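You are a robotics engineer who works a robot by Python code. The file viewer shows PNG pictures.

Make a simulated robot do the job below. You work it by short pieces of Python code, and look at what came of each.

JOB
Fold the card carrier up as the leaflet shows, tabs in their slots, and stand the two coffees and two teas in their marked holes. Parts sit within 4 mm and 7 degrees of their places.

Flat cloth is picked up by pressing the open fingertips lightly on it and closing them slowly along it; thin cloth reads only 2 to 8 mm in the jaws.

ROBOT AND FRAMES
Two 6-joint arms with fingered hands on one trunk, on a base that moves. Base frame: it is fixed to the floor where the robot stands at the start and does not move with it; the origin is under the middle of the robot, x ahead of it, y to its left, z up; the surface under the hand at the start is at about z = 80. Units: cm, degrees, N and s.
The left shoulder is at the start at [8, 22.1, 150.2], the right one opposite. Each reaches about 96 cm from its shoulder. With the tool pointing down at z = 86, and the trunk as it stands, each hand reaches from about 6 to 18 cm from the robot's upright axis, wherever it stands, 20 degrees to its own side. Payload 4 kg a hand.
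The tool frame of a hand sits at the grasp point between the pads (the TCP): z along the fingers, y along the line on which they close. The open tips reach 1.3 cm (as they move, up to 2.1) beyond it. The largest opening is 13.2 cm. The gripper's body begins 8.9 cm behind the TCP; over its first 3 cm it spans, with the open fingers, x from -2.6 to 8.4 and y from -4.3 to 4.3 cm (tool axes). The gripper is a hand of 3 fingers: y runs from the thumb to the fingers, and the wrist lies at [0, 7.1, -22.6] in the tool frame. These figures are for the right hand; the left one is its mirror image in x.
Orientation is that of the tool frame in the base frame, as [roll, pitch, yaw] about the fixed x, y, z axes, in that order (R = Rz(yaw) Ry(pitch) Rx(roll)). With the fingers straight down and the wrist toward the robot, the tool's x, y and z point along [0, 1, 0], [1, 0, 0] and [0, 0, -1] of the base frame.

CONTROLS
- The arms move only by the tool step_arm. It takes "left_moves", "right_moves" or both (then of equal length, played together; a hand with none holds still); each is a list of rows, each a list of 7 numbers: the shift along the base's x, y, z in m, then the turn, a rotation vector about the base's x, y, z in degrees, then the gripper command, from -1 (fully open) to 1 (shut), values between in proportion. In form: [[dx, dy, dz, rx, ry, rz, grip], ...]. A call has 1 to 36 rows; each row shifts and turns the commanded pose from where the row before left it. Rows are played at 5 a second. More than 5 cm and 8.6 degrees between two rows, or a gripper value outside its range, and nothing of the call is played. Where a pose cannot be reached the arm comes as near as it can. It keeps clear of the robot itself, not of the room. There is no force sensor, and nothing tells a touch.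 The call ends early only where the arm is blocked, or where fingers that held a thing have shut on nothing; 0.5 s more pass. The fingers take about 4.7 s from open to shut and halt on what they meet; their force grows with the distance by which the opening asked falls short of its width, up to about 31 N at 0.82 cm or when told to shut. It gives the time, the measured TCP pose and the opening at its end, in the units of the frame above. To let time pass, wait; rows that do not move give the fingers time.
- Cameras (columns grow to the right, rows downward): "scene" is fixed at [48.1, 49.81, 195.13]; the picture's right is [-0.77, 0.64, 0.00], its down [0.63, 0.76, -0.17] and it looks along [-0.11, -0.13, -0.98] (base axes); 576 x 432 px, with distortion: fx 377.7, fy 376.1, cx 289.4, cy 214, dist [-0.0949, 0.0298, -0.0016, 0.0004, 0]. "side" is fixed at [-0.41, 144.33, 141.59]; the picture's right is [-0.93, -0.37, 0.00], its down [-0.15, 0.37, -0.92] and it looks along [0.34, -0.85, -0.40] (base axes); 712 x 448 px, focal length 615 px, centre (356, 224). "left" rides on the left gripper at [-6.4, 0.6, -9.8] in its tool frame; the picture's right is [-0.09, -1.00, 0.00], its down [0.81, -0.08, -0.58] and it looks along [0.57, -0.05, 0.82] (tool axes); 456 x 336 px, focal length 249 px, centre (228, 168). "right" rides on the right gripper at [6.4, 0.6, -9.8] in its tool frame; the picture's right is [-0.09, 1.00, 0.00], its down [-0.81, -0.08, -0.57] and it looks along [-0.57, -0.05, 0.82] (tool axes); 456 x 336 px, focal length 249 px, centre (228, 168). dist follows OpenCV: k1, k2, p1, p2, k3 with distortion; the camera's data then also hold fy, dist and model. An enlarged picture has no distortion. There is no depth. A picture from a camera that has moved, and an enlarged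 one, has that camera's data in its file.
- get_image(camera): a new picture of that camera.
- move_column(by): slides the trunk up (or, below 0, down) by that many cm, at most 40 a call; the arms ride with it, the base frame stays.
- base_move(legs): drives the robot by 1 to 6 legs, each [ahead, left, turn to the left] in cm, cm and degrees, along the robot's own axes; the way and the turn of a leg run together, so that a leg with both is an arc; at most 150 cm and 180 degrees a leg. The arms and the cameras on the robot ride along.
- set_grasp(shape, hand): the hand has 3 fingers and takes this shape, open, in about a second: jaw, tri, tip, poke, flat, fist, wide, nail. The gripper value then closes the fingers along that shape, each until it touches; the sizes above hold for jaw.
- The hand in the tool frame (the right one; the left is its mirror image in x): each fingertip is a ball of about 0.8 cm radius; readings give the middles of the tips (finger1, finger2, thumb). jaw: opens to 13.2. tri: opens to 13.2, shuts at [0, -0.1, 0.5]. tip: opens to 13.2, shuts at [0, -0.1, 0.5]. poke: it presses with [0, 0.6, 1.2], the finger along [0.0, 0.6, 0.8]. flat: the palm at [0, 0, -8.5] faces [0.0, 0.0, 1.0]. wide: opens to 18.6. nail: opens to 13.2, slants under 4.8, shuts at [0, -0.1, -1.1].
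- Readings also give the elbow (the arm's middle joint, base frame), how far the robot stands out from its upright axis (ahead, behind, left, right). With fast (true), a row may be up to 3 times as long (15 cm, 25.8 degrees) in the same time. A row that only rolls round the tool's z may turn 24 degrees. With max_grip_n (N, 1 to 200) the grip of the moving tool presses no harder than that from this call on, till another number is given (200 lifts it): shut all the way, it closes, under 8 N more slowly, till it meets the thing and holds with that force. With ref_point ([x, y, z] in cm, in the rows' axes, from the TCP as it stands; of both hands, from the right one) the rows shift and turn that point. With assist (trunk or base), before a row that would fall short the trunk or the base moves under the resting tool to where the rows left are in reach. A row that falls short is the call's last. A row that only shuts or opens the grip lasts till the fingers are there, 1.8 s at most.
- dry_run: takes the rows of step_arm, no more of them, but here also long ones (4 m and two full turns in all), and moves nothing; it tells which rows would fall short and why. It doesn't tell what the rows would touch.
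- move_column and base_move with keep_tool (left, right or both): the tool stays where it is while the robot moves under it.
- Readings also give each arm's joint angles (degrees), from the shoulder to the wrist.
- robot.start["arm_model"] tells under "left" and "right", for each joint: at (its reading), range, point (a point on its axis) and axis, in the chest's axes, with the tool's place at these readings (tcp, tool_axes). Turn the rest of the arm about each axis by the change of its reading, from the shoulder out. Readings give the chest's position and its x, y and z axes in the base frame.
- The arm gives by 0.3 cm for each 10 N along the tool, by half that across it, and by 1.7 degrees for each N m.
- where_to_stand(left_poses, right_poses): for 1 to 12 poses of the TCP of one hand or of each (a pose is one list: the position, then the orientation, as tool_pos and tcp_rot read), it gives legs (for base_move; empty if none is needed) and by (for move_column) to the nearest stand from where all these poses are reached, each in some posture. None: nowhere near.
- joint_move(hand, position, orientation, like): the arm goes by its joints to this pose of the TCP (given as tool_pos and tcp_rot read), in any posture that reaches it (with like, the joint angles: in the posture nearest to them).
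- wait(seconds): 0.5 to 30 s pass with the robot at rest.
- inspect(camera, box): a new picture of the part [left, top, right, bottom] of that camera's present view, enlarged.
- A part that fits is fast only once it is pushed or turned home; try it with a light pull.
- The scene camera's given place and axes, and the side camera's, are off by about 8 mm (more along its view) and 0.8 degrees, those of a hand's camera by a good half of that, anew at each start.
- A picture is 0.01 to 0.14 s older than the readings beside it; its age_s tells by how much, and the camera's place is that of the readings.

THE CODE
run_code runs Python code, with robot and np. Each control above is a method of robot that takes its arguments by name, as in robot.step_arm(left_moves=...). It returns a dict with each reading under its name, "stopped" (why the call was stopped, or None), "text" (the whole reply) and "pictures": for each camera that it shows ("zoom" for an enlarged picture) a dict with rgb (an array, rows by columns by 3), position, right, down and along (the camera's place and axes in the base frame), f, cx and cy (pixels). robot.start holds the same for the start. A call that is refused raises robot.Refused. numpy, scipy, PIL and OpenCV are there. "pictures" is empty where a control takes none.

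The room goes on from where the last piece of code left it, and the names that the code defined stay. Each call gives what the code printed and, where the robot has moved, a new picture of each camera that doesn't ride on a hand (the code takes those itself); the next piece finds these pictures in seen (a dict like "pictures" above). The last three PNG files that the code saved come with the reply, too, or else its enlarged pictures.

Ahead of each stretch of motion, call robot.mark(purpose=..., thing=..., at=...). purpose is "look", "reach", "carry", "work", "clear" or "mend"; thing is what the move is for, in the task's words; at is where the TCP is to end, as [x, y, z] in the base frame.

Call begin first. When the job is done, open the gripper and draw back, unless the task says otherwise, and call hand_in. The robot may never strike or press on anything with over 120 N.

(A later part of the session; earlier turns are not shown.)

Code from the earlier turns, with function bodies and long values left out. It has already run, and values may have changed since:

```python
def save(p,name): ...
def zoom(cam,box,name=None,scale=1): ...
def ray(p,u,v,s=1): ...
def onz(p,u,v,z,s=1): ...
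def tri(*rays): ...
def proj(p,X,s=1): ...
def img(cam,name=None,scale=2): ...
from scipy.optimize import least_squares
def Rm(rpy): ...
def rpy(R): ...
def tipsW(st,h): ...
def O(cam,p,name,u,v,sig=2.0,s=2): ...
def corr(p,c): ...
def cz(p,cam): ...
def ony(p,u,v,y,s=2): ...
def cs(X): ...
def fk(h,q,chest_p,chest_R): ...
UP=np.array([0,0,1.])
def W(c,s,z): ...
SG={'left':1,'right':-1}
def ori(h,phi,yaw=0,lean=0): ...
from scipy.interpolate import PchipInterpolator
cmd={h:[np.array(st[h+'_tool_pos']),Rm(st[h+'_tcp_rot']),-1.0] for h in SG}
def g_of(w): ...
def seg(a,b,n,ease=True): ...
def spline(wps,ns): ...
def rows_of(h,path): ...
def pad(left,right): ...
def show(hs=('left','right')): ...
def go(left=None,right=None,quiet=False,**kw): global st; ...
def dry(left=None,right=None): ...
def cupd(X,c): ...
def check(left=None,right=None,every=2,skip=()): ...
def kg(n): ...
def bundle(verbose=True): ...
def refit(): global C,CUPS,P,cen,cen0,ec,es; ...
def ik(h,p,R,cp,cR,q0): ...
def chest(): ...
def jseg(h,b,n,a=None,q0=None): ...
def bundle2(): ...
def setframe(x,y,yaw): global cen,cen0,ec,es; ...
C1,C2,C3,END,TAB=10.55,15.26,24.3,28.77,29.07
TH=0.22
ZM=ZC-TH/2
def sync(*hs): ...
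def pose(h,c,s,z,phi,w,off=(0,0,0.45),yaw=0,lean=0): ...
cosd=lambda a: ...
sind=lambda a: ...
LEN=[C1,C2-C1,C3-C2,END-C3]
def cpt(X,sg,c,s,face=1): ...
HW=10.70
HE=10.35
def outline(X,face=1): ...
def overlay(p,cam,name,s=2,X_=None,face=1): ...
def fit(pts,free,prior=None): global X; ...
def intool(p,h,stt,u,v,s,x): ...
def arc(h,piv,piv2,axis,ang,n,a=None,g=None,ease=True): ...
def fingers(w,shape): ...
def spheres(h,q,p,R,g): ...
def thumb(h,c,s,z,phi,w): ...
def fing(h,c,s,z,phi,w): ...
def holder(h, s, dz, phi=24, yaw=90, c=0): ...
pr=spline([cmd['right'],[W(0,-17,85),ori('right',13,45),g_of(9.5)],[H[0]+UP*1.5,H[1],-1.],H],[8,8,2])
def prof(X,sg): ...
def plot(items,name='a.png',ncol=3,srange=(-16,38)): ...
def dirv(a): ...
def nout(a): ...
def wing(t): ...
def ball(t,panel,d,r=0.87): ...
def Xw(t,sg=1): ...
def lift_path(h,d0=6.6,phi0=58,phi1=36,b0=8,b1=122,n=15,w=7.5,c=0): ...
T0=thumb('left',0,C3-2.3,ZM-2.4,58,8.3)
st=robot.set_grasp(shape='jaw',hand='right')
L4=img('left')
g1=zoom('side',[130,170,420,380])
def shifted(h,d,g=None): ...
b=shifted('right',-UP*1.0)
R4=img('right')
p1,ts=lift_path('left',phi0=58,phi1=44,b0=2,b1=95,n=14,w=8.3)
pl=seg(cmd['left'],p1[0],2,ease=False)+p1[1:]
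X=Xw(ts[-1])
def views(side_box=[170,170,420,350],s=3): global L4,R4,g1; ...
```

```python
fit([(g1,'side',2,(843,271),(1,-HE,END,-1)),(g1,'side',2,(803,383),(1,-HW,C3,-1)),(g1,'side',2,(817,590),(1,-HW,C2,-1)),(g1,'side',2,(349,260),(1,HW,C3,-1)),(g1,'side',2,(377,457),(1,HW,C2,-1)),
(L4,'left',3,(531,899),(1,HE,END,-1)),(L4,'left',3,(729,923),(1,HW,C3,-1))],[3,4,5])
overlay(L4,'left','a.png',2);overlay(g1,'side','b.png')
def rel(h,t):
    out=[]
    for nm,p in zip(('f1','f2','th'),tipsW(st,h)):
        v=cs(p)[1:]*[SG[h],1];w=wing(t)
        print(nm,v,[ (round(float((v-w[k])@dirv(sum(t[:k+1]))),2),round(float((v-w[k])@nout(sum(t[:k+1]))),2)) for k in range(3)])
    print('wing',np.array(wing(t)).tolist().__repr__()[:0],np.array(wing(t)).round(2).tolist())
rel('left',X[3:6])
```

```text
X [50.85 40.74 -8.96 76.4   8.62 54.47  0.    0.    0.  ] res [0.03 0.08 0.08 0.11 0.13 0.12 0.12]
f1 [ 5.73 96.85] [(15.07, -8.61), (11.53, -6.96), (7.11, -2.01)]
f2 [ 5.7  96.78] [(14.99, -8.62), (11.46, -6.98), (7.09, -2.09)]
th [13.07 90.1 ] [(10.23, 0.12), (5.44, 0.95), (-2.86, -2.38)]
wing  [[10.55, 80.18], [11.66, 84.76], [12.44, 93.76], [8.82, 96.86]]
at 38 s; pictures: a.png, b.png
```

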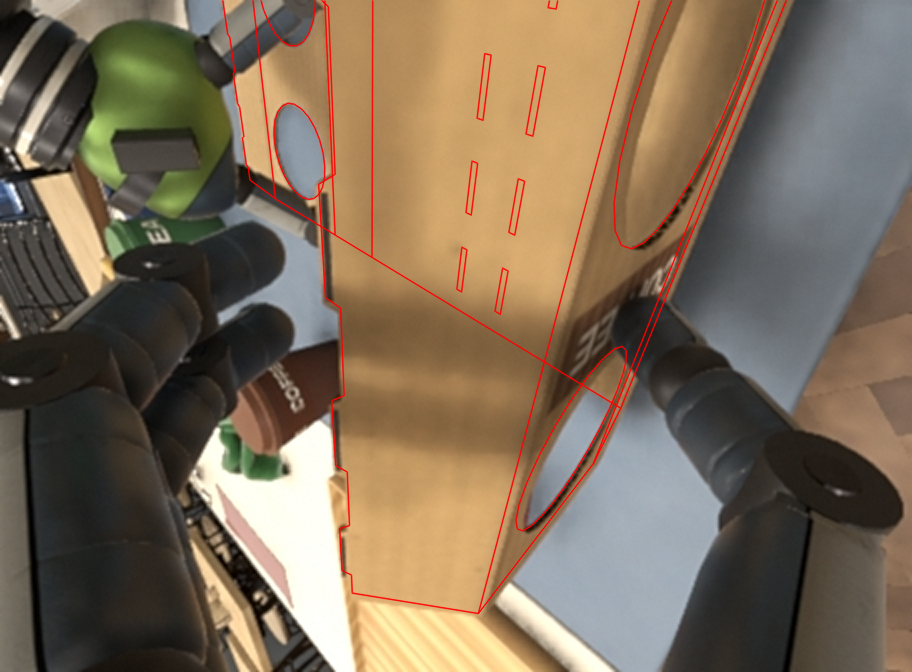

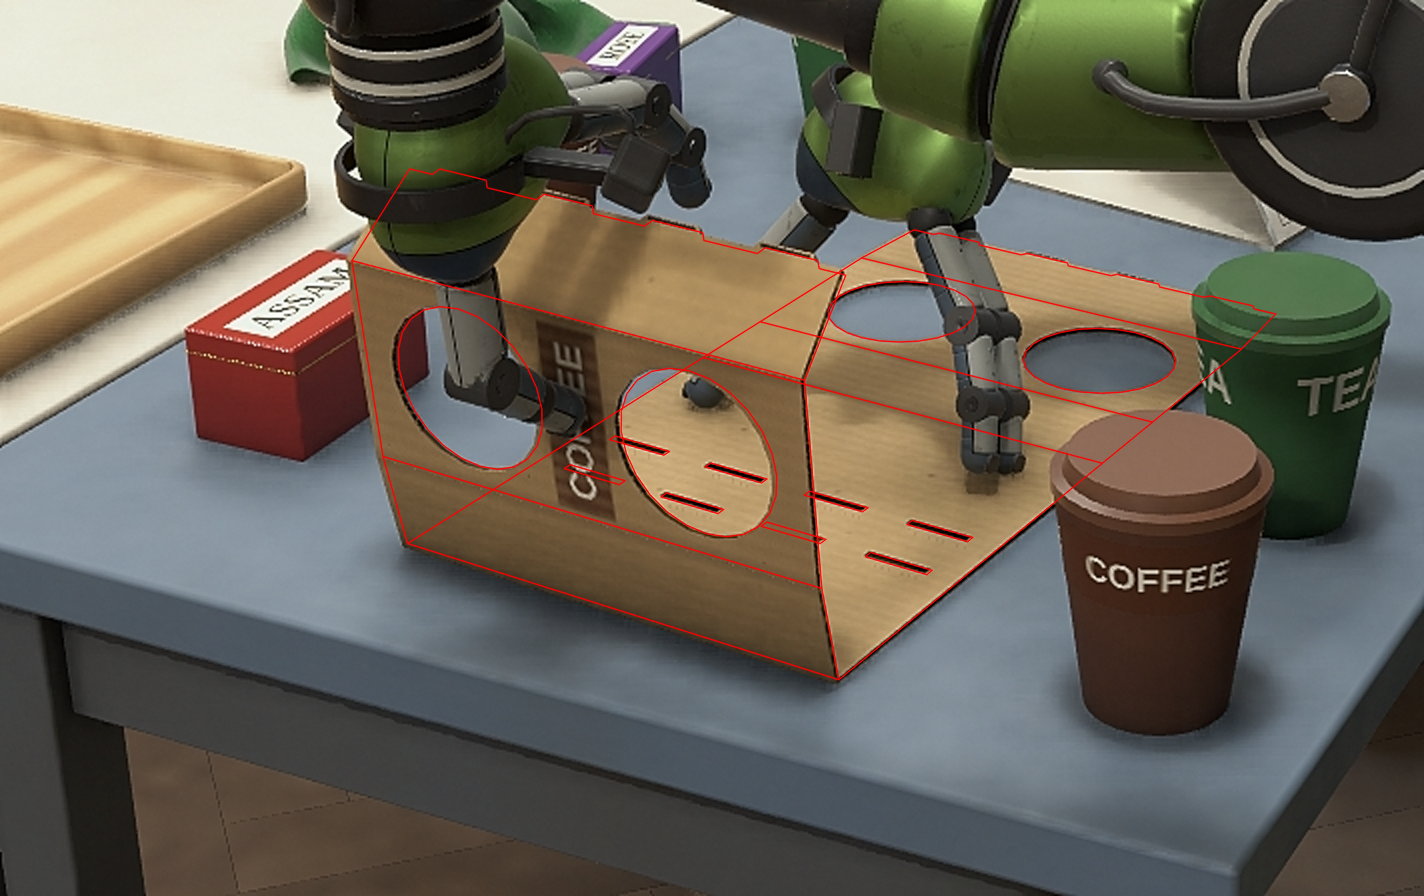

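```python
from scipy.optimize import fsolve
def Mload(t,hard): return (1-hard)*np.tanh(t/9.)+hard*t/100
def Mc(t,tm,hard):
    if t>=tm: return Mload(t,hard)
    r=0.5*tm if tm>20 else 0.2*tm
    return Mload(tm,hard)*(t-r)/(tm-r)
cr2=lambda a,b:a[0]*b[1]-a[1]*b[0]
def simf(t0,tmax,L0,phi0,path,hard):
    t=np.array(t0,float);tm=np.array(tmax,float);rel0=sum(t0)+phi0;F=np.array([0,-.1]);out=[]
    for (s,z,phi) in path:
        def eq(x):
            t=x[:3];L=L0-0.8*np.radians(sum(t)+phi-rel0);Pc=ball(t,3,L,0.1);w=wing(t)
            return np.r_[ball(t,3,L)-[s,z],[cr2(Pc-w[i],x[3:])-Mc(t[i],tm[i],hard) for i in range(3)]]
        x=least_squares(eq,np.r_[t,F],x_scale=[10,10,10,.1,.1]).x;t=x[:3];F=x[3:];tm=np.maximum(tm,t)
        N=-F@nout(sum(t));out.append([*t,L0-0.8*np.radians(sum(t)+phi-rel0),N,F@dirv(sum(t))/N,*wing(t)[3]])
    return np.array(out)
key=np.array([[95,22,75,42],[86,45,77,37],[78,70,78,26],[76,88,78,14]])
path=[]
for u in np.linspace(0,3,13):
    k=[np.interp(u,range(4),key[:,j]) for j in range(4)];L=3.3-0.8*np.radians(sum(k)-sum(key[0]));path.append([*ball(k[:3],3,L),k[3]])
print(np.array(path))
for hard in(0.1,0.4): print(simf(key[0,:3],[97,22,105],3.3,42,path,hard))
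```

```text
[[ 2.63 93.09 42.  ]
 [ 2.36 92.61 40.75]
 [ 2.13 92.1  39.5 ]
 [ 1.93 91.56 38.25]
 [ 1.76 90.99 37.  ]
 [ 1.52 90.28 34.25]
 [ 1.33 89.55 31.5 ]
 [ 1.2  88.78 28.75]
 [ 1.12 87.99 26.  ]
 [ 0.97 87.26 23.  ]
 [ 0.87 86.51 20.  ]
 [ 0.82 85.76 17.  ]
 [ 0.83 85.01 14.  ]]
[[94.24 23.18 74.15  3.31  0.12  0.18  1.37 91.95]
 [91.83 29.16 74.35  3.27  0.13  0.18  1.15 91.38]
 [89.21 35.46 74.22  3.24  0.13  0.18  0.96 90.78]
 [86.6  41.72 74.04  3.21  0.13  0.19  0.81 90.16]
 [84.04 47.88 73.88  3.18  0.13  0.2   0.71 89.52]
 [81.8  54.41 73.56  3.16  0.13  0.21  0.56 88.73]
 [79.6  60.84 73.32  3.14  0.13  0.22  0.46 87.92]
 [77.44 67.21 73.18  3.12  0.13  0.22  0.43 87.08]
 [75.31 73.5  73.12  3.11  0.13  0.23  0.46 86.23]
 [74.6  78.18 72.72  3.1   0.12  0.24  0.42 85.45]
 [73.9  82.82 72.37  3.09  0.12  0.25  0.43 84.67]
 [73.22 87.42 72.09  3.08  0.12  0.27  0.49 83.89]
 [72.54 91.99 71.86  3.07  0.12  0.28  0.61 83.11]]
[[87.45 33.72 65.5   3.37  0.07  0.33  1.34 92.07]
 [86.06 38.07 66.34  3.34  0.08  0.29  1.11 91.5 ]
 [84.48 42.68 67.15  3.3   0.09  0.26  0.92 90.89]
 [82.76 47.5  67.92  3.27  0.09  0.24  0.77 90.26]
 [80.92 52.49 68.65  3.23  0.1   0.22  0.66 89.61]
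 [79.31 58.   69.2   3.21  0.1   0.22  0.51 88.81]
 [77.63 63.62 69.75  3.18  0.1   0.22  0.42 87.98]
 [75.89 69.32 70.31  3.16  0.11  0.22  0.39 87.13]
 [74.11 75.08 70.9   3.13  0.11  0.21  0.43 86.27]
 [73.63 79.41 70.93  3.12  0.11  0.23  0.39 85.48]
 [73.15 83.75 70.99  3.11  0.11  0.24  0.4  84.7 ]
 [72.66 88.09 71.08  3.09  0.12  0.25  0.47 83.91]
 [72.17 92.42 71.2   3.08  0.12  0.27  0.6  83.12]]
at 38 s; pictures: none, as the robot has not moved
```

```python
def two(h,T,F,c=0):
    v=np.array(F)-np.array(T);D=np.linalg.norm(v);phi=np.degrees(np.arctan2(v[1],-v[0]));m=(np.array(F)+np.array(T))/2
    return pose(h,c,m[0],m[1],phi+0.5,D-1.67,off=(0,-0.03,0.47)),phi,D-1.67
tA=(96,11,54.5);tM=(88,10,54.5)
wM,ph,w=two('left',ball(tM,2,5.25),ball(tM,3,5.8,1.2));print(ph,w)
wA,ph,w=two('left',ball(tA,2,5.05),ball(tA,3,4.6,1.8));print(ph,w)
tB=(97,12,58)
wB,ph,w=two('left',ball(tB,2,5.05),ball(tB,3,3.15,0.9));print(ph,w)
pl=spline([cmd['left'],wM,wA,wB],[4,4,4])
dry(pl);check(pl)
plot([(Xw(t),{'left':w_,'right':cmd['right']}) for t,w_ in((X[3:6],cmd['left']),(tM,wM),(tA,wA),(tB,wB))],ncol=2)
```

```text
50.963708040970765 7.824196413576685
49.28628818362314 7.206081249940457
45.492339860926904 5.446112704199508
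left 12 max step 0.5199494601667243 1.865927010242695
every row is in reach
left fingertips at the last pose, as now bent (base frame): [[50.1, 44.0, 95.9], [52.5, 43.6, 95.9], [52.4, 50.7, 88.9]]
{'left ik': (-0.0, 11), 'left leaflet': (40.2, (6, 'dist')), 'left cups': (15.0, (11, 'cam', 'cofNear')), 'right ik': (-0.0, 11), 'right leaflet': (18.0, (11, 'cam')), 'right cups': (7.3, (11, 'dist', 'teaNear')), 'arms': (11.7, (8, 'dist', 'body'))}
{'left': array([  -2.,   16.,    0.,   83.,    6., -100.,  -96.]), 'right': array([ -14.,    1.,    0.,   83.,    5.,  -41., -151.])}
at 38 s; pictures: scene, side, a.png
```

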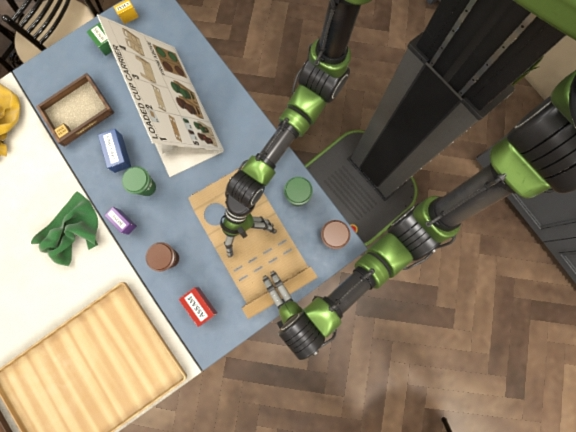

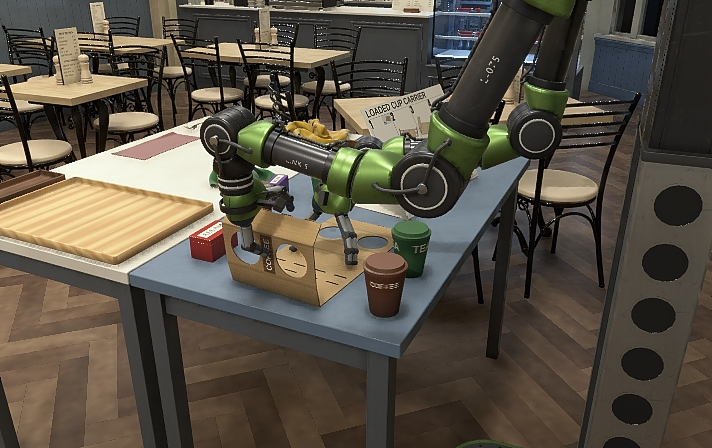

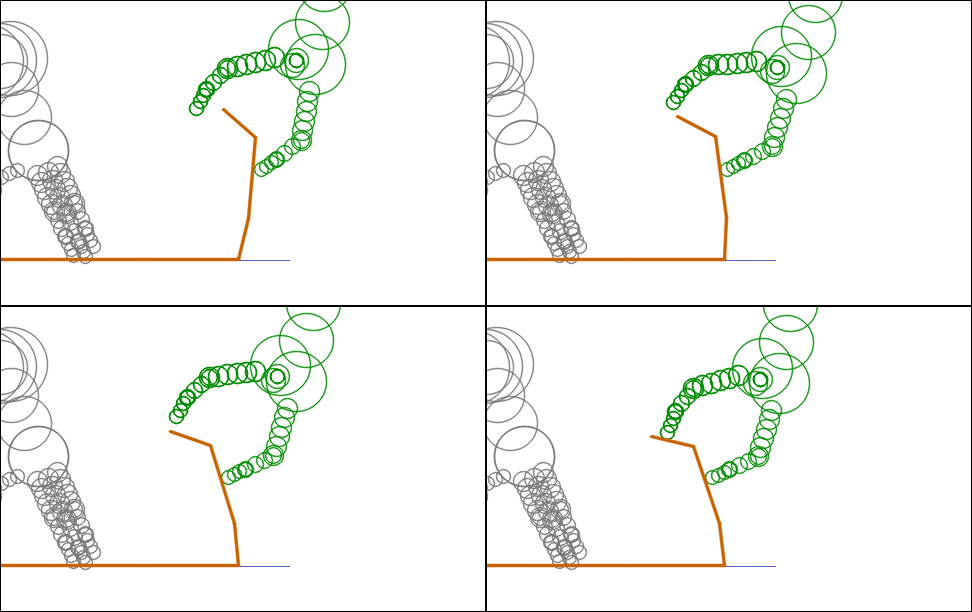

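```python
wB,ph,w=two('left',ball(tB,2,5.05),ball(tB,3,3.35,0.9));print(ph,w)
tC=(96,21,73)
wC,ph,w=two('left',ball(tC,2,5.05,0.95),ball(tC,3,3.25,0.9));print(ph,w)
pl=spline([cmd['left'],wM,wA,wB,wC],[4,4,4,6])
robot.mark(purpose='work',thing='curl the left flap over',at=[float(x) for x in pl[-1][0]])
go(pl);X=Xw(tC);views();rel('left',tC)
```

```text
44.64739462565281 5.615597566572579
29.80785069761735 5.26189491930645
left tcp [-0.01  5.77 92.04] err [-0.01 -0.04  0.1 ] rot err [-0.14 -0.28  0.26] w 5.31 q [-10.6, 15.6, 0.0, 86.5, -10.0, -102.0, -90.2]
   tips [array([-1.25,  2.37, 93.46]), array([ 1.11,  2.45, 93.44]), array([-0.01,  8.61, 89.99])] [[-1.25, 3.65, 0.49], [1.11, 3.57, 0.48], [0.0, -3.48, 0.33]]
clock 41.9 chest [-2.83, 38.46, 146.8] stopped None
f1 [ 2.37 93.46] [(14.06, -6.75), (11.15, -2.95), (3.44, 1.15)]
f2 [ 2.45 93.44] [(14.03, -6.67), (11.09, -2.88), (3.36, 1.12)]
th [ 8.61 89.99] [(9.96, -0.91), (5.23, 1.04), (-2.1, -3.34)]
wing  [[10.55, 80.18], [10.06, 84.86], [5.95, 92.92], [1.26, 92.09]]
at 42 s; pictures: scene, side, a.png, b.png, c.png
```

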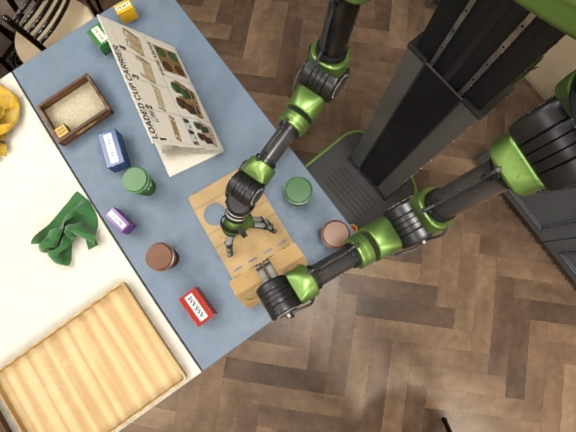

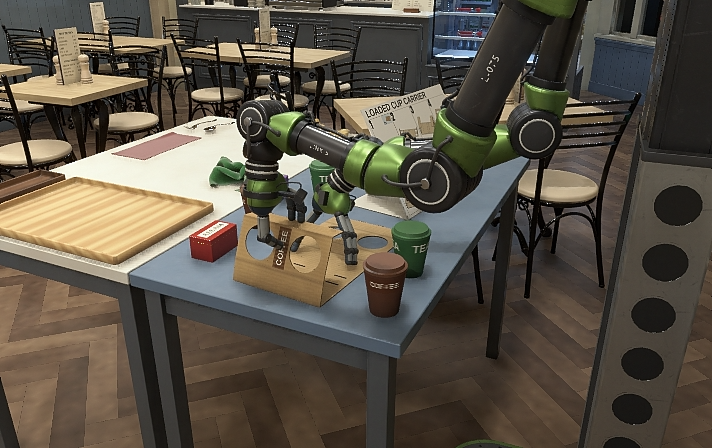

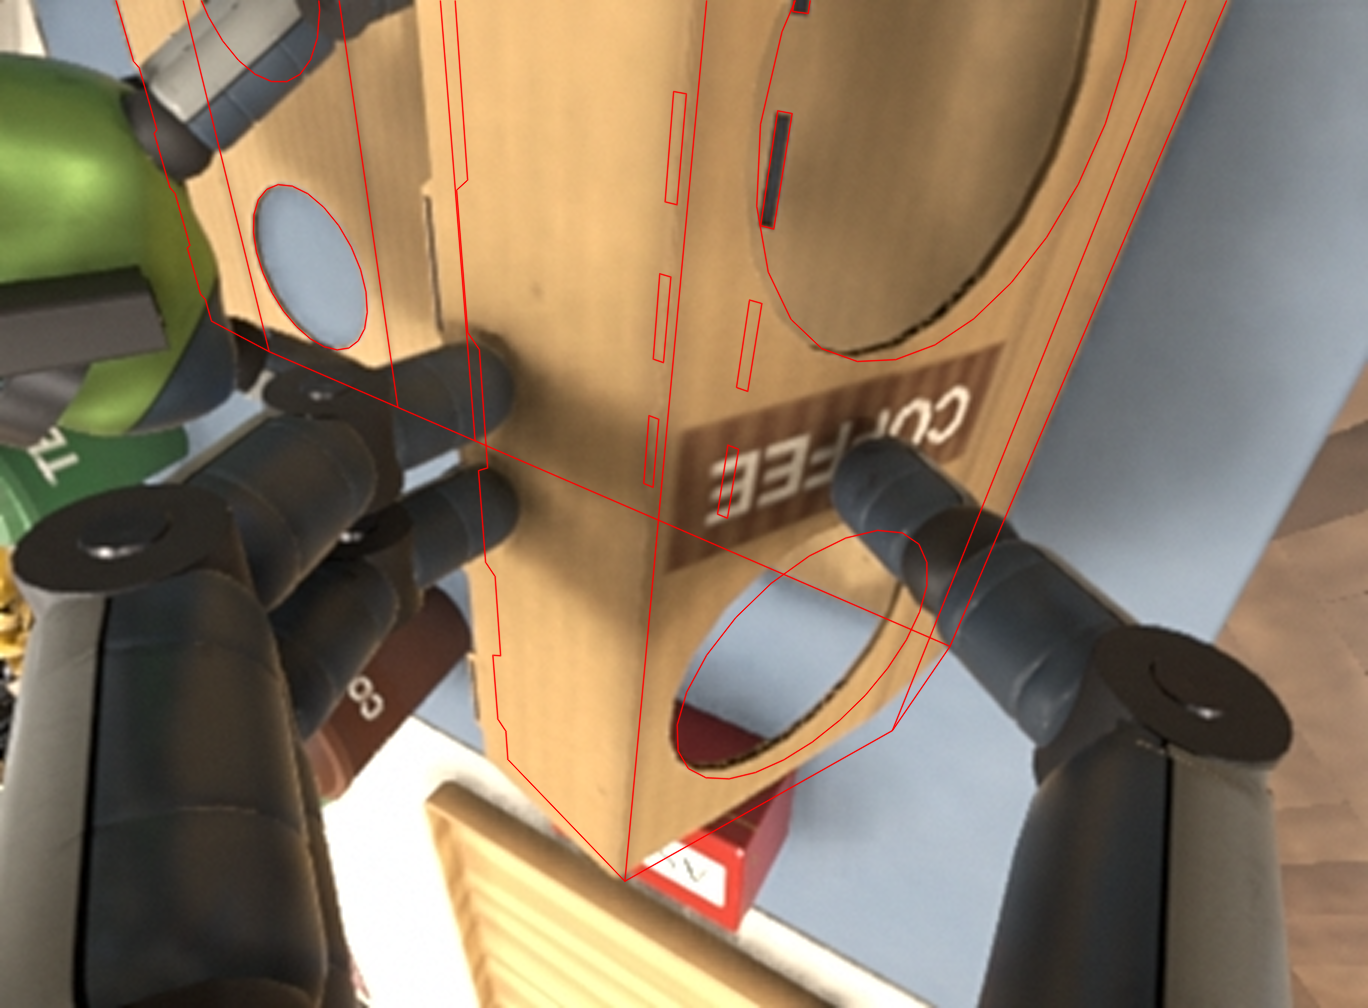

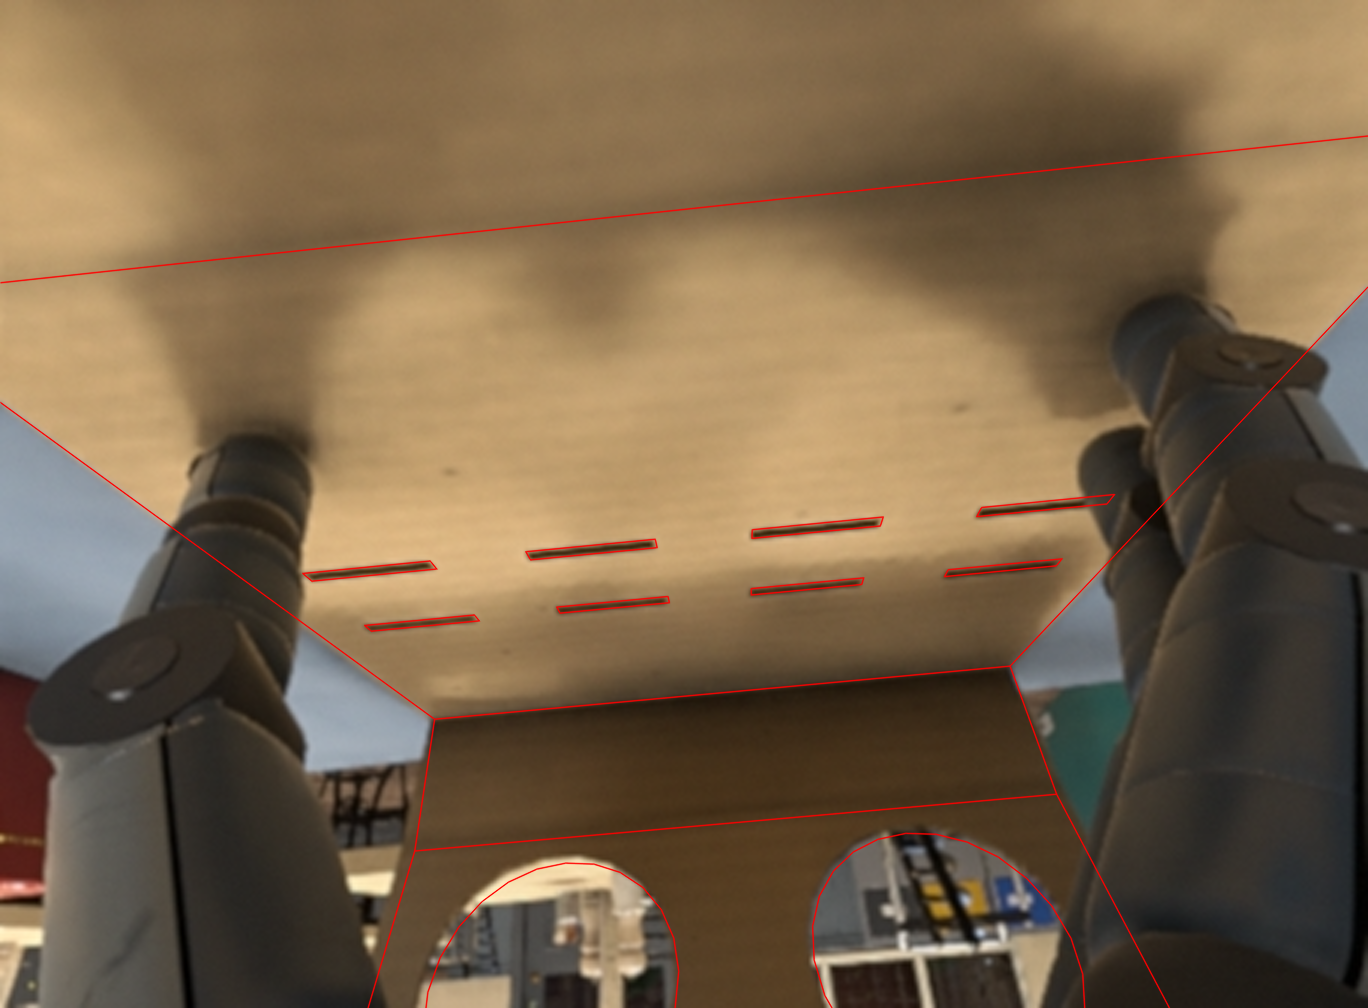

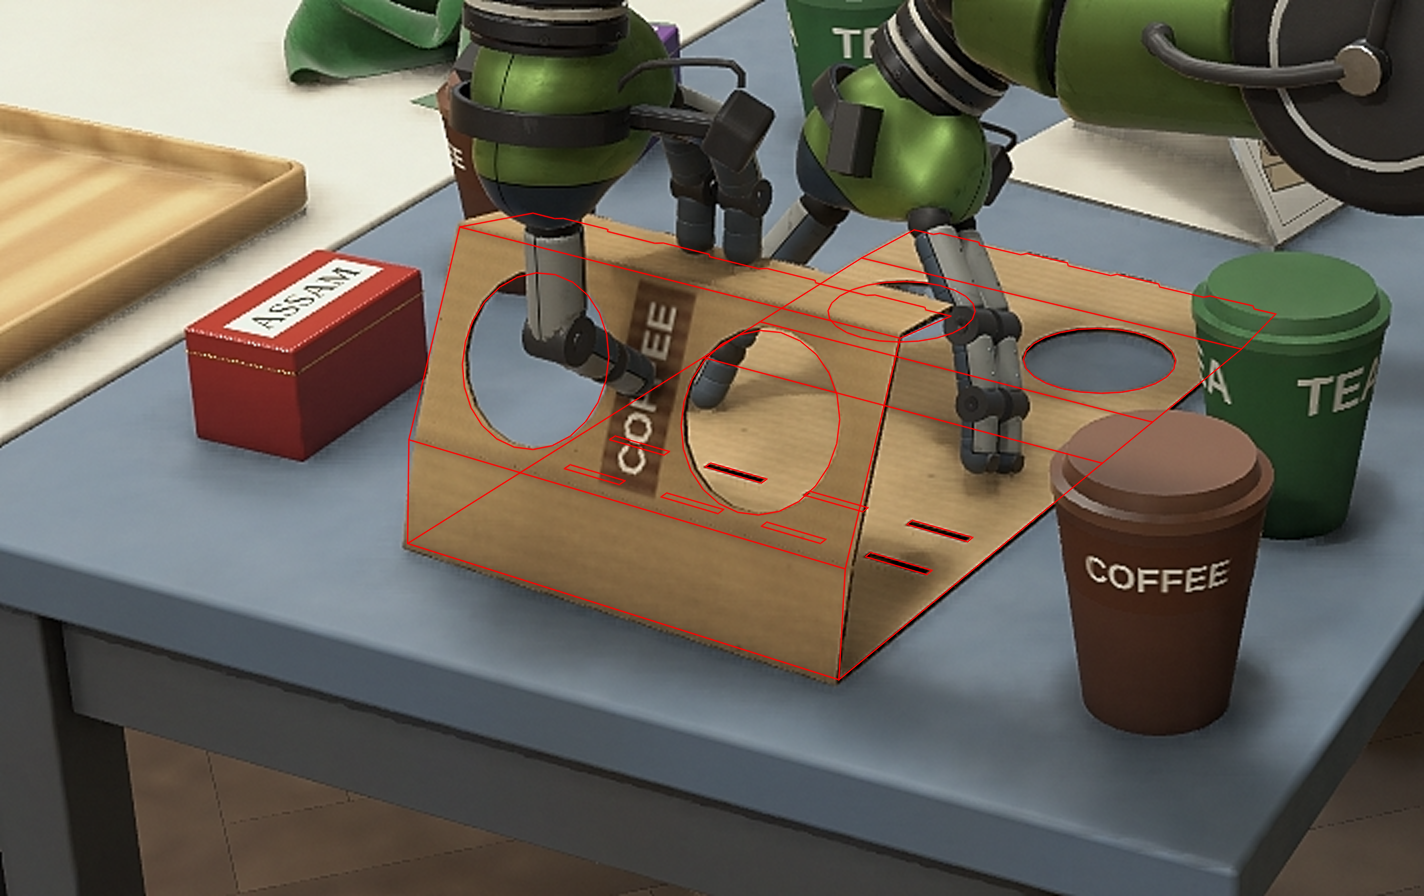

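```python
fit([(g1,'side',2,(950,309),(1,-HE,END,-1)),(g1,'side',2,(898,336),(1,-HW,C3,-1)),(g1,'side',2,(849,565),(1,-HW,C2,-1)),(g1,'side',2,(458,223),(1,HW,C3,-1)),(g1,'side',2,(410,436),(1,HW,C2,-1)),
(L4,'left',3,(487,757),(1,HE,END,-1)),(L4,'left',3,(621,880),(1,HW,C3,0)),(L4,'left',3,(421,188),(1,-3.77,TAB,-1))],[3,4,5])
rel('left',X[3:6])
t0=X[3:6].copy();w0=13.2*(1-cmd['left'][2])/2
F0=cs(cmd['left'][0]+cmd['left'][1]@np.array([0,w0/2+.8,.5]))[1:];print(F0)
kp=np.array([[*F0,30.3,w0],[2.0,91.8,16,6.2],[1.5,89.8,12,9.3],[1.1,87.6,12,12.0],[0.85,85.3,8,12.3]])
ns=[4,6,5,4];T=np.r_[0,np.cumsum(ns)];f=PchipInterpolator(T,kp,axis=0);rowsk=np.array([f(i) for i in range(1,T[-1]+1)])
sim=simf(t0,[99,18,105],3.3,30,[r[:3] for r in rowsk],0.1);print(sim[::3])
pl=[fing('left',0,*r) for r in rowsk]
dry(pl);check(pl)
plot([(Xw(sim[i,:3]),{'left':pl[i],'right':cmd['right']}) for i in(1,3,6,8,10,12,14,16,18)])
```

```text
X [ 50.85  40.74  -8.96 101.08  14.64  73.63   0.     0.     0.  ] res [0.19 0.1  0.09 0.07 0.11 0.18 0.07 0.11]
f1 [ 2.37 93.46] [(14.6, -5.48), (10.96, -2.8), (3.23, 1.05)]
f2 [ 2.45 93.44] [(14.57, -5.4), (10.9, -2.73), (3.15, 1.02)]
th [ 8.61 89.99] [(10.01, -0.02), (5.13, 1.32), (-2.37, -3.38)]
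wing  [[10.55, 80.18], [9.65, 84.8], [5.72, 92.95], [1.02, 92.17]]
[ 2.6  93.24]
[[94.69 23.9  75.2   3.3   0.13  0.16  1.21 91.68]
 [88.21 37.59 75.89  3.32  0.13  0.17  0.98 90.46]
 [83.42 48.59 75.61  3.28  0.13  0.17  0.81 89.36]
 [79.55 58.63 75.11  3.22  0.13  0.18  0.68 88.22]
 [76.37 69.1  74.27  3.13  0.13  0.2   0.54 86.83]
 [74.04 79.75 73.21  3.03  0.13  0.22  0.48 85.21]
 [73.14 90.41 71.92  2.96  0.12  0.25  0.54 83.32]]
left 19 max step 0.5567706016182651 4.686738032917922
every row is in reach
left fingertips at the last pose, as now bent (base frame): [[50.3, 45.1, 84.8], [52.7, 44.7, 84.8], [52.6, 51.8, 83.9]]
{'left ik': (-0.0, 18), 'left leaflet': (36.4, (18, 'wrist')), 'left cups': (10.5, (18, 'cam', 'cofNear')), 'right ik': (-0.0, 18), 'right leaflet': (18.0, (18, 'cam')), 'right cups': (7.3, (18, 'dist', 'teaNear')), 'arms': (7.7, (18, 'dist', 'mid'))}
{'left': array([-19.,  17.,   0.,  73., -32., -95., -81.]), 'right': array([ -15.,    1.,    0.,   83.,    5.,  -41., -151.])}
at 42 s; pictures: scene, side, a.png
```

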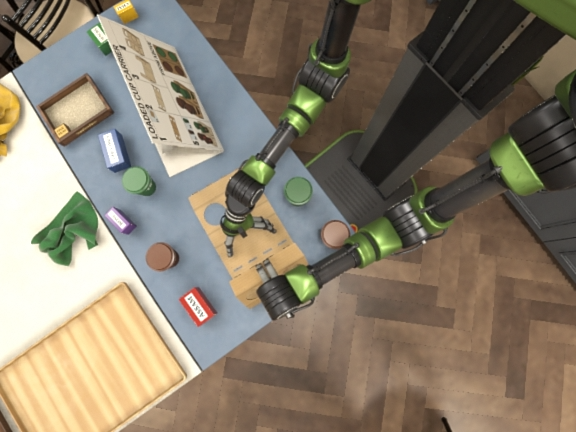

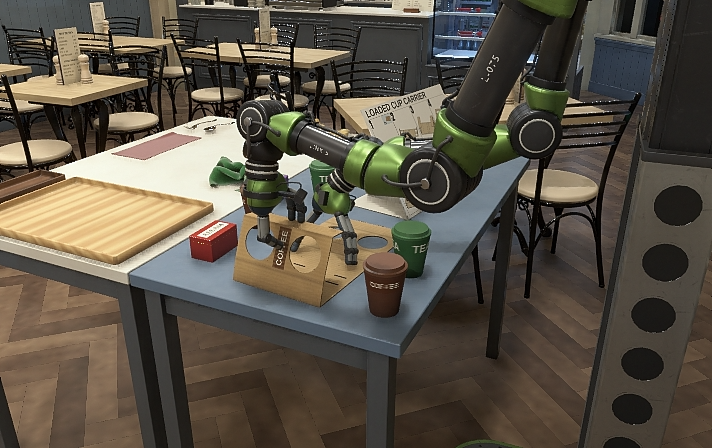

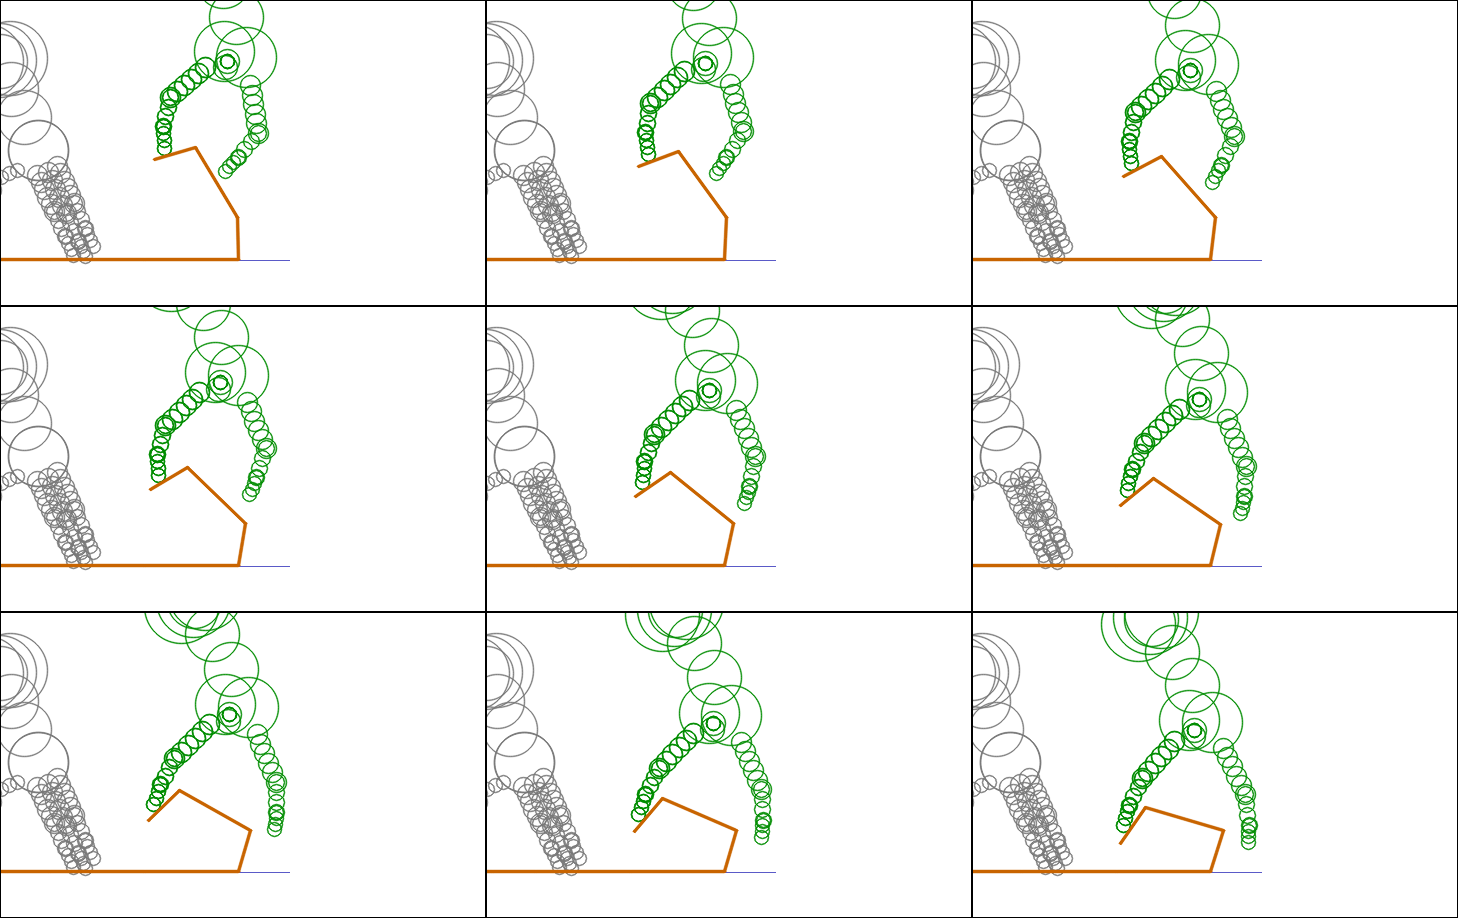

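```python
kp=np.array([[*F0,30.3,w0],[2.0,91.8,22,6.2],[1.5,89.8,17,9.3],[1.1,87.6,14,11.9],[0.9,85.3,8,12.3]])
f=PchipInterpolator(T,kp,axis=0);rowsk=np.array([f(i) for i in range(1,T[-1]+1)])
sim=simf(t0,[101,18,105],3.3,30,[r[:3] for r in rowsk],0.1)
pl=[fing('left',0,*r) for r in rowsk]
robot.mark(purpose='work',thing='curl the left flap down to its slots',at=[float(x) for x in pl[-1][0]])
go(pl);X=Xw(sim[-1,:3]);print(X);views([200,200,400,330]);rel('left',X[3:6])
```

```text
left tcp [-0.14  7.65 84.97] err [-0.17 -0.17  0.14] rot err [-0.03 -0.2   0.06] w 12.16 q [-19.0, 16.9, 0.0, 73.4, -31.7, -95.5, -81.2]
   tips [array([-1.28,  1.1 , 85.16]), array([ 1.06,  1.16, 85.27]), array([-0.19, 14.47, 83.58])] [[-1.15, 6.51, 0.72], [1.2, 6.47, 0.61], [-0.05, -6.94, 0.43]]
clock 46.5 chest [-2.79, 38.42, 146.8] stopped None
[50.85 40.74 -8.96 72.93 90.46 72.71  0.    0.    0.  ]
f1 [ 1.1  85.16] [(1.99, -10.49), (10.51, -2.64), (2.96, 0.62)]
f2 [ 1.16 85.27] [(2.11, -10.47), (10.49, -2.52), (2.83, 0.64)]
th [14.47 83.58] [(4.4, 2.75), (-2.74, -0.33), (-3.18, -11.35)]
wing  [[10.55, 80.18], [11.93, 84.68], [3.27, 87.27], [0.61, 83.31]]
at 47 s; pictures: scene, side, a.png, b.png, c.png
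```

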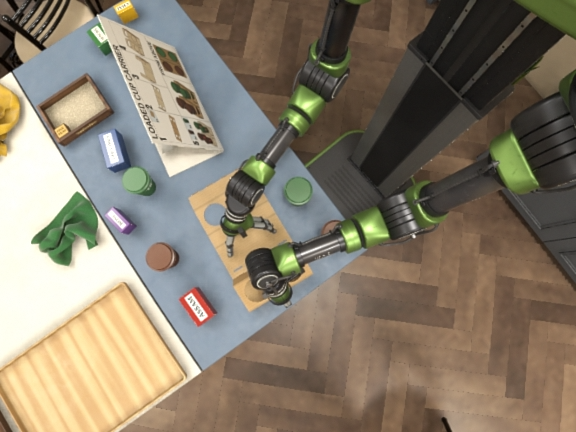

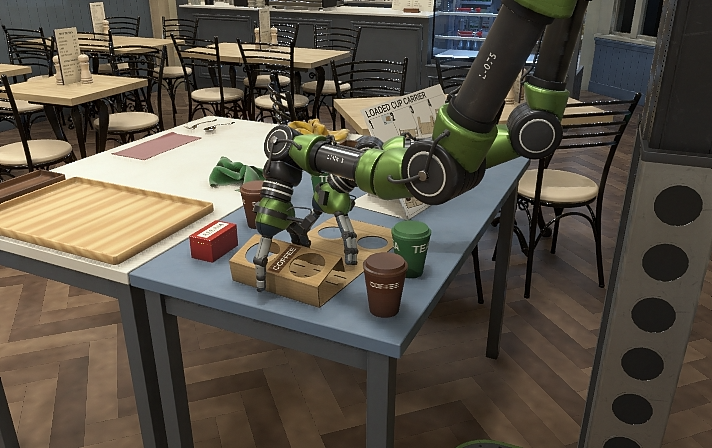

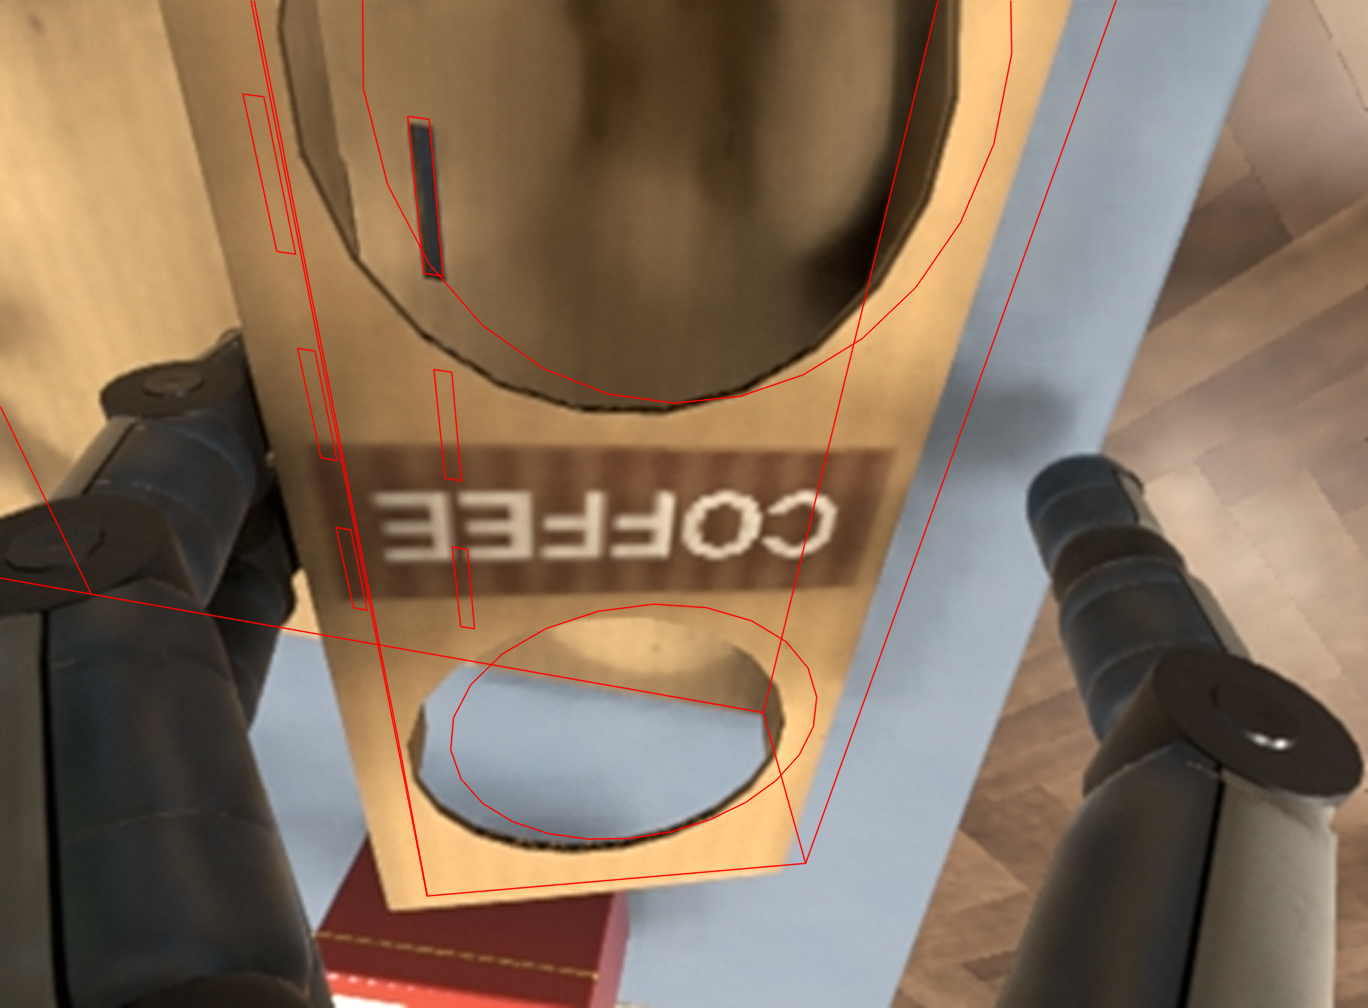

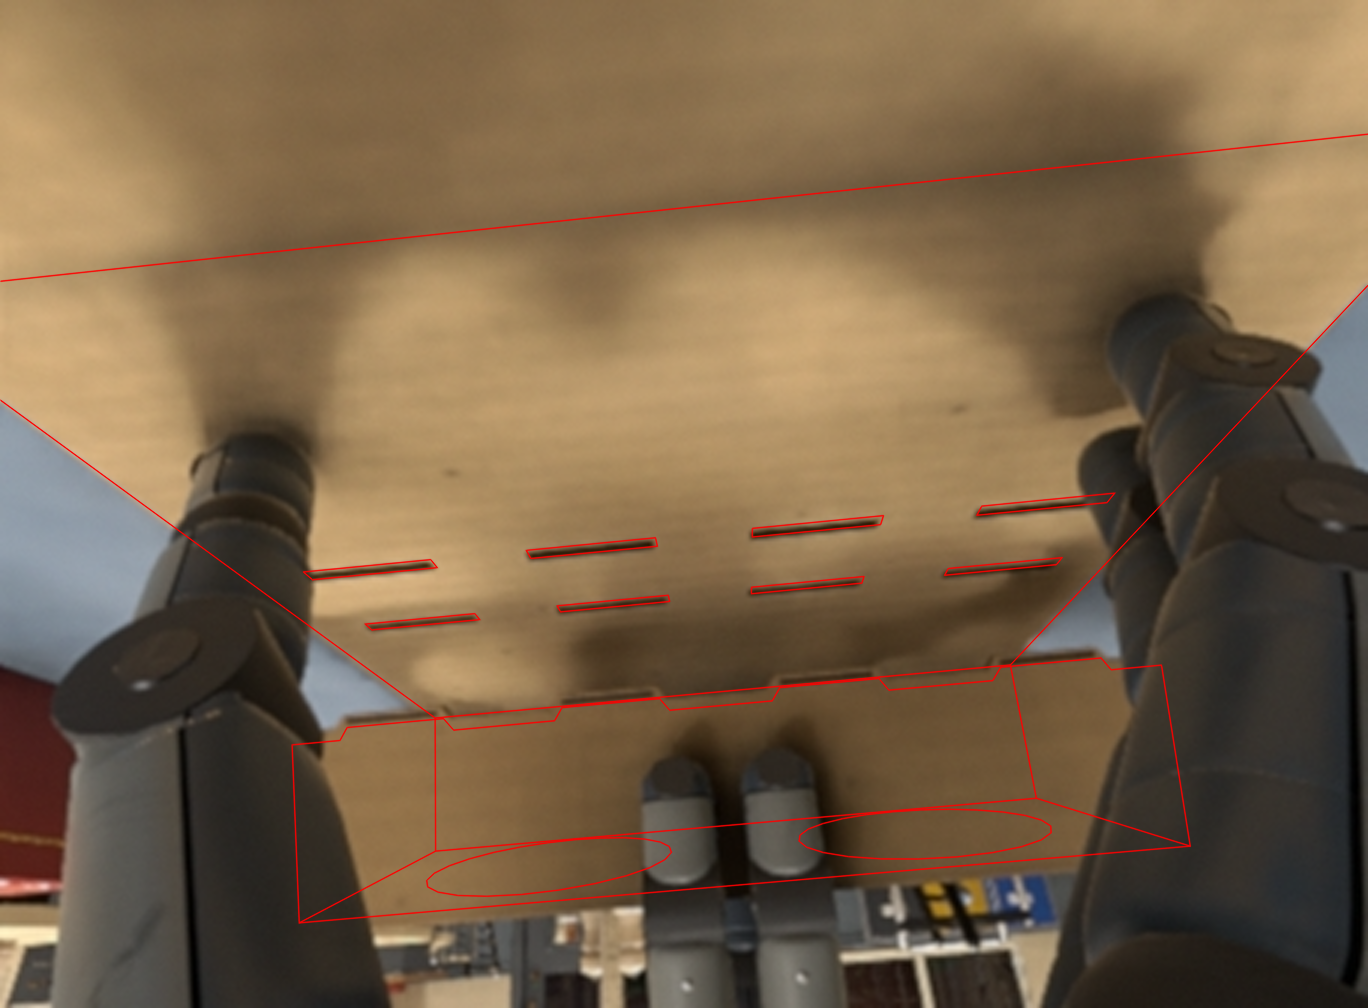

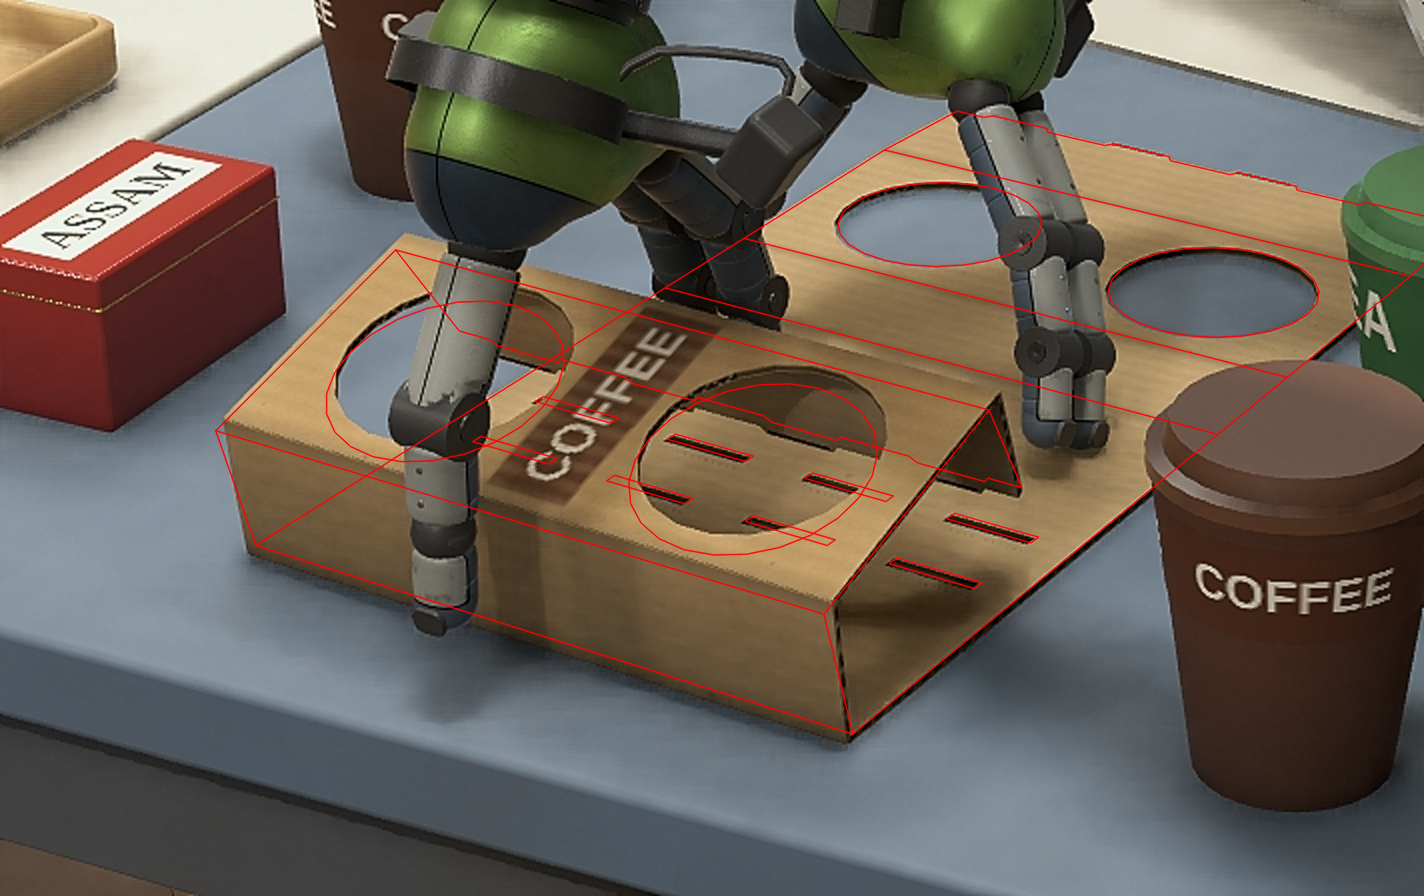

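```python
HO=0.0
def cpt(X,sg,c,s,face=1):
    a=np.radians(X[2]);e_c=np.array([np.cos(a),np.sin(a),0]);e_s=np.array([-np.sin(a),np.cos(a),0])
    ang=X[3:6] if sg>0 else X[6:9];u=0;z=HO;th=0;rest=s
    for i in range(4):
        l=rest if i==3 else min(rest,LEN[i]);u+=l*cosd(th);z+=l*sind(th);rest-=l
        if rest<=1e-9:break
        th+=ang[i]
    o=face*TH/2-HO;u-=o*sind(th);z+=o*cosd(th)
    return np.array([X[0],X[1],ZM])+e_c*c+e_s*sg*u+UP*z
pts=[(g1,'side',2,(1020,494),(1,-HE,END,0)),(g1,'side',2,(1001,394),(1,-HW,C3,-1)),(g1,'side',2,(835,603),(1,-HW,C2,0)),(g1,'side',2,(405,233),(1,HW,C3,-1)),(g1,'side',2,(223,420),(1,HW,C2,-1)),
(L4,'left',3,(391,911),(1,HW,C3,-1)),(L4,'left',3,(781,871),(1,HW,C2+.001,-1)),(R4,'right',3,(568,698),(1,3.77,TAB,-1)),(R4,'right',3,(653,690),(1,1.43,TAB,-1)),(R4,'right',3,(776,678),(1,-1.43,TAB,-1)),(R4,'right',3,(873,669),(1,-3.77,TAB,-1)),(L4,'left',3,(343,158),(1,-3.77,TAB,1))]
for HO in(-.11,.11,0):
    fit(pts,[3,4,5]);print(cs(cpt(X,1,0,TAB,0)))
rel('left',X[3:6])
overlay(L4,'left','a.png',2,face=-1);overlay(R4,'right','b.png',2,face=-1)
```

```text
X [50.85 40.74 -8.96 81.35 81.02 88.22  0.    0.    0.  ] res [0.26 0.07 0.06 0.06 0.16 0.15 0.27 0.09 0.17 0.06 0.06 0.2 ]
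[ 0.    1.16 82.93]
X [50.85 40.74 -8.96 80.9  83.29 89.04  0.    0.    0.  ] res [0.27 0.2  0.11 0.12 0.03 0.04 0.16 0.09 0.17 0.03 0.03 0.21]
[-0.    1.12 82.87]
X [50.85 40.74 -8.96 81.14 82.14 88.66  0.    0.    0.  ] res [0.26 0.13 0.05 0.06 0.07 0.09 0.1  0.08 0.17 0.03 0.02 0.2 ]
[ 0.    1.14 82.9 ]
f1 [ 1.1  85.16] [(3.46, -10.1), (9.83, -2.61), (2.63, 0.73)]
f2 [ 1.16 85.27] [(3.58, -10.06), (9.81, -2.49), (2.51, 0.71)]
th [14.47 83.58] [(3.96, 3.35), (-3.42, -0.28), (-0.01, -12.46)]
wing  [[10.55, 80.18], [11.28, 84.83], [2.62, 87.43], [1.14, 82.9]]
at 47 s; pictures: a.png, b.png
```

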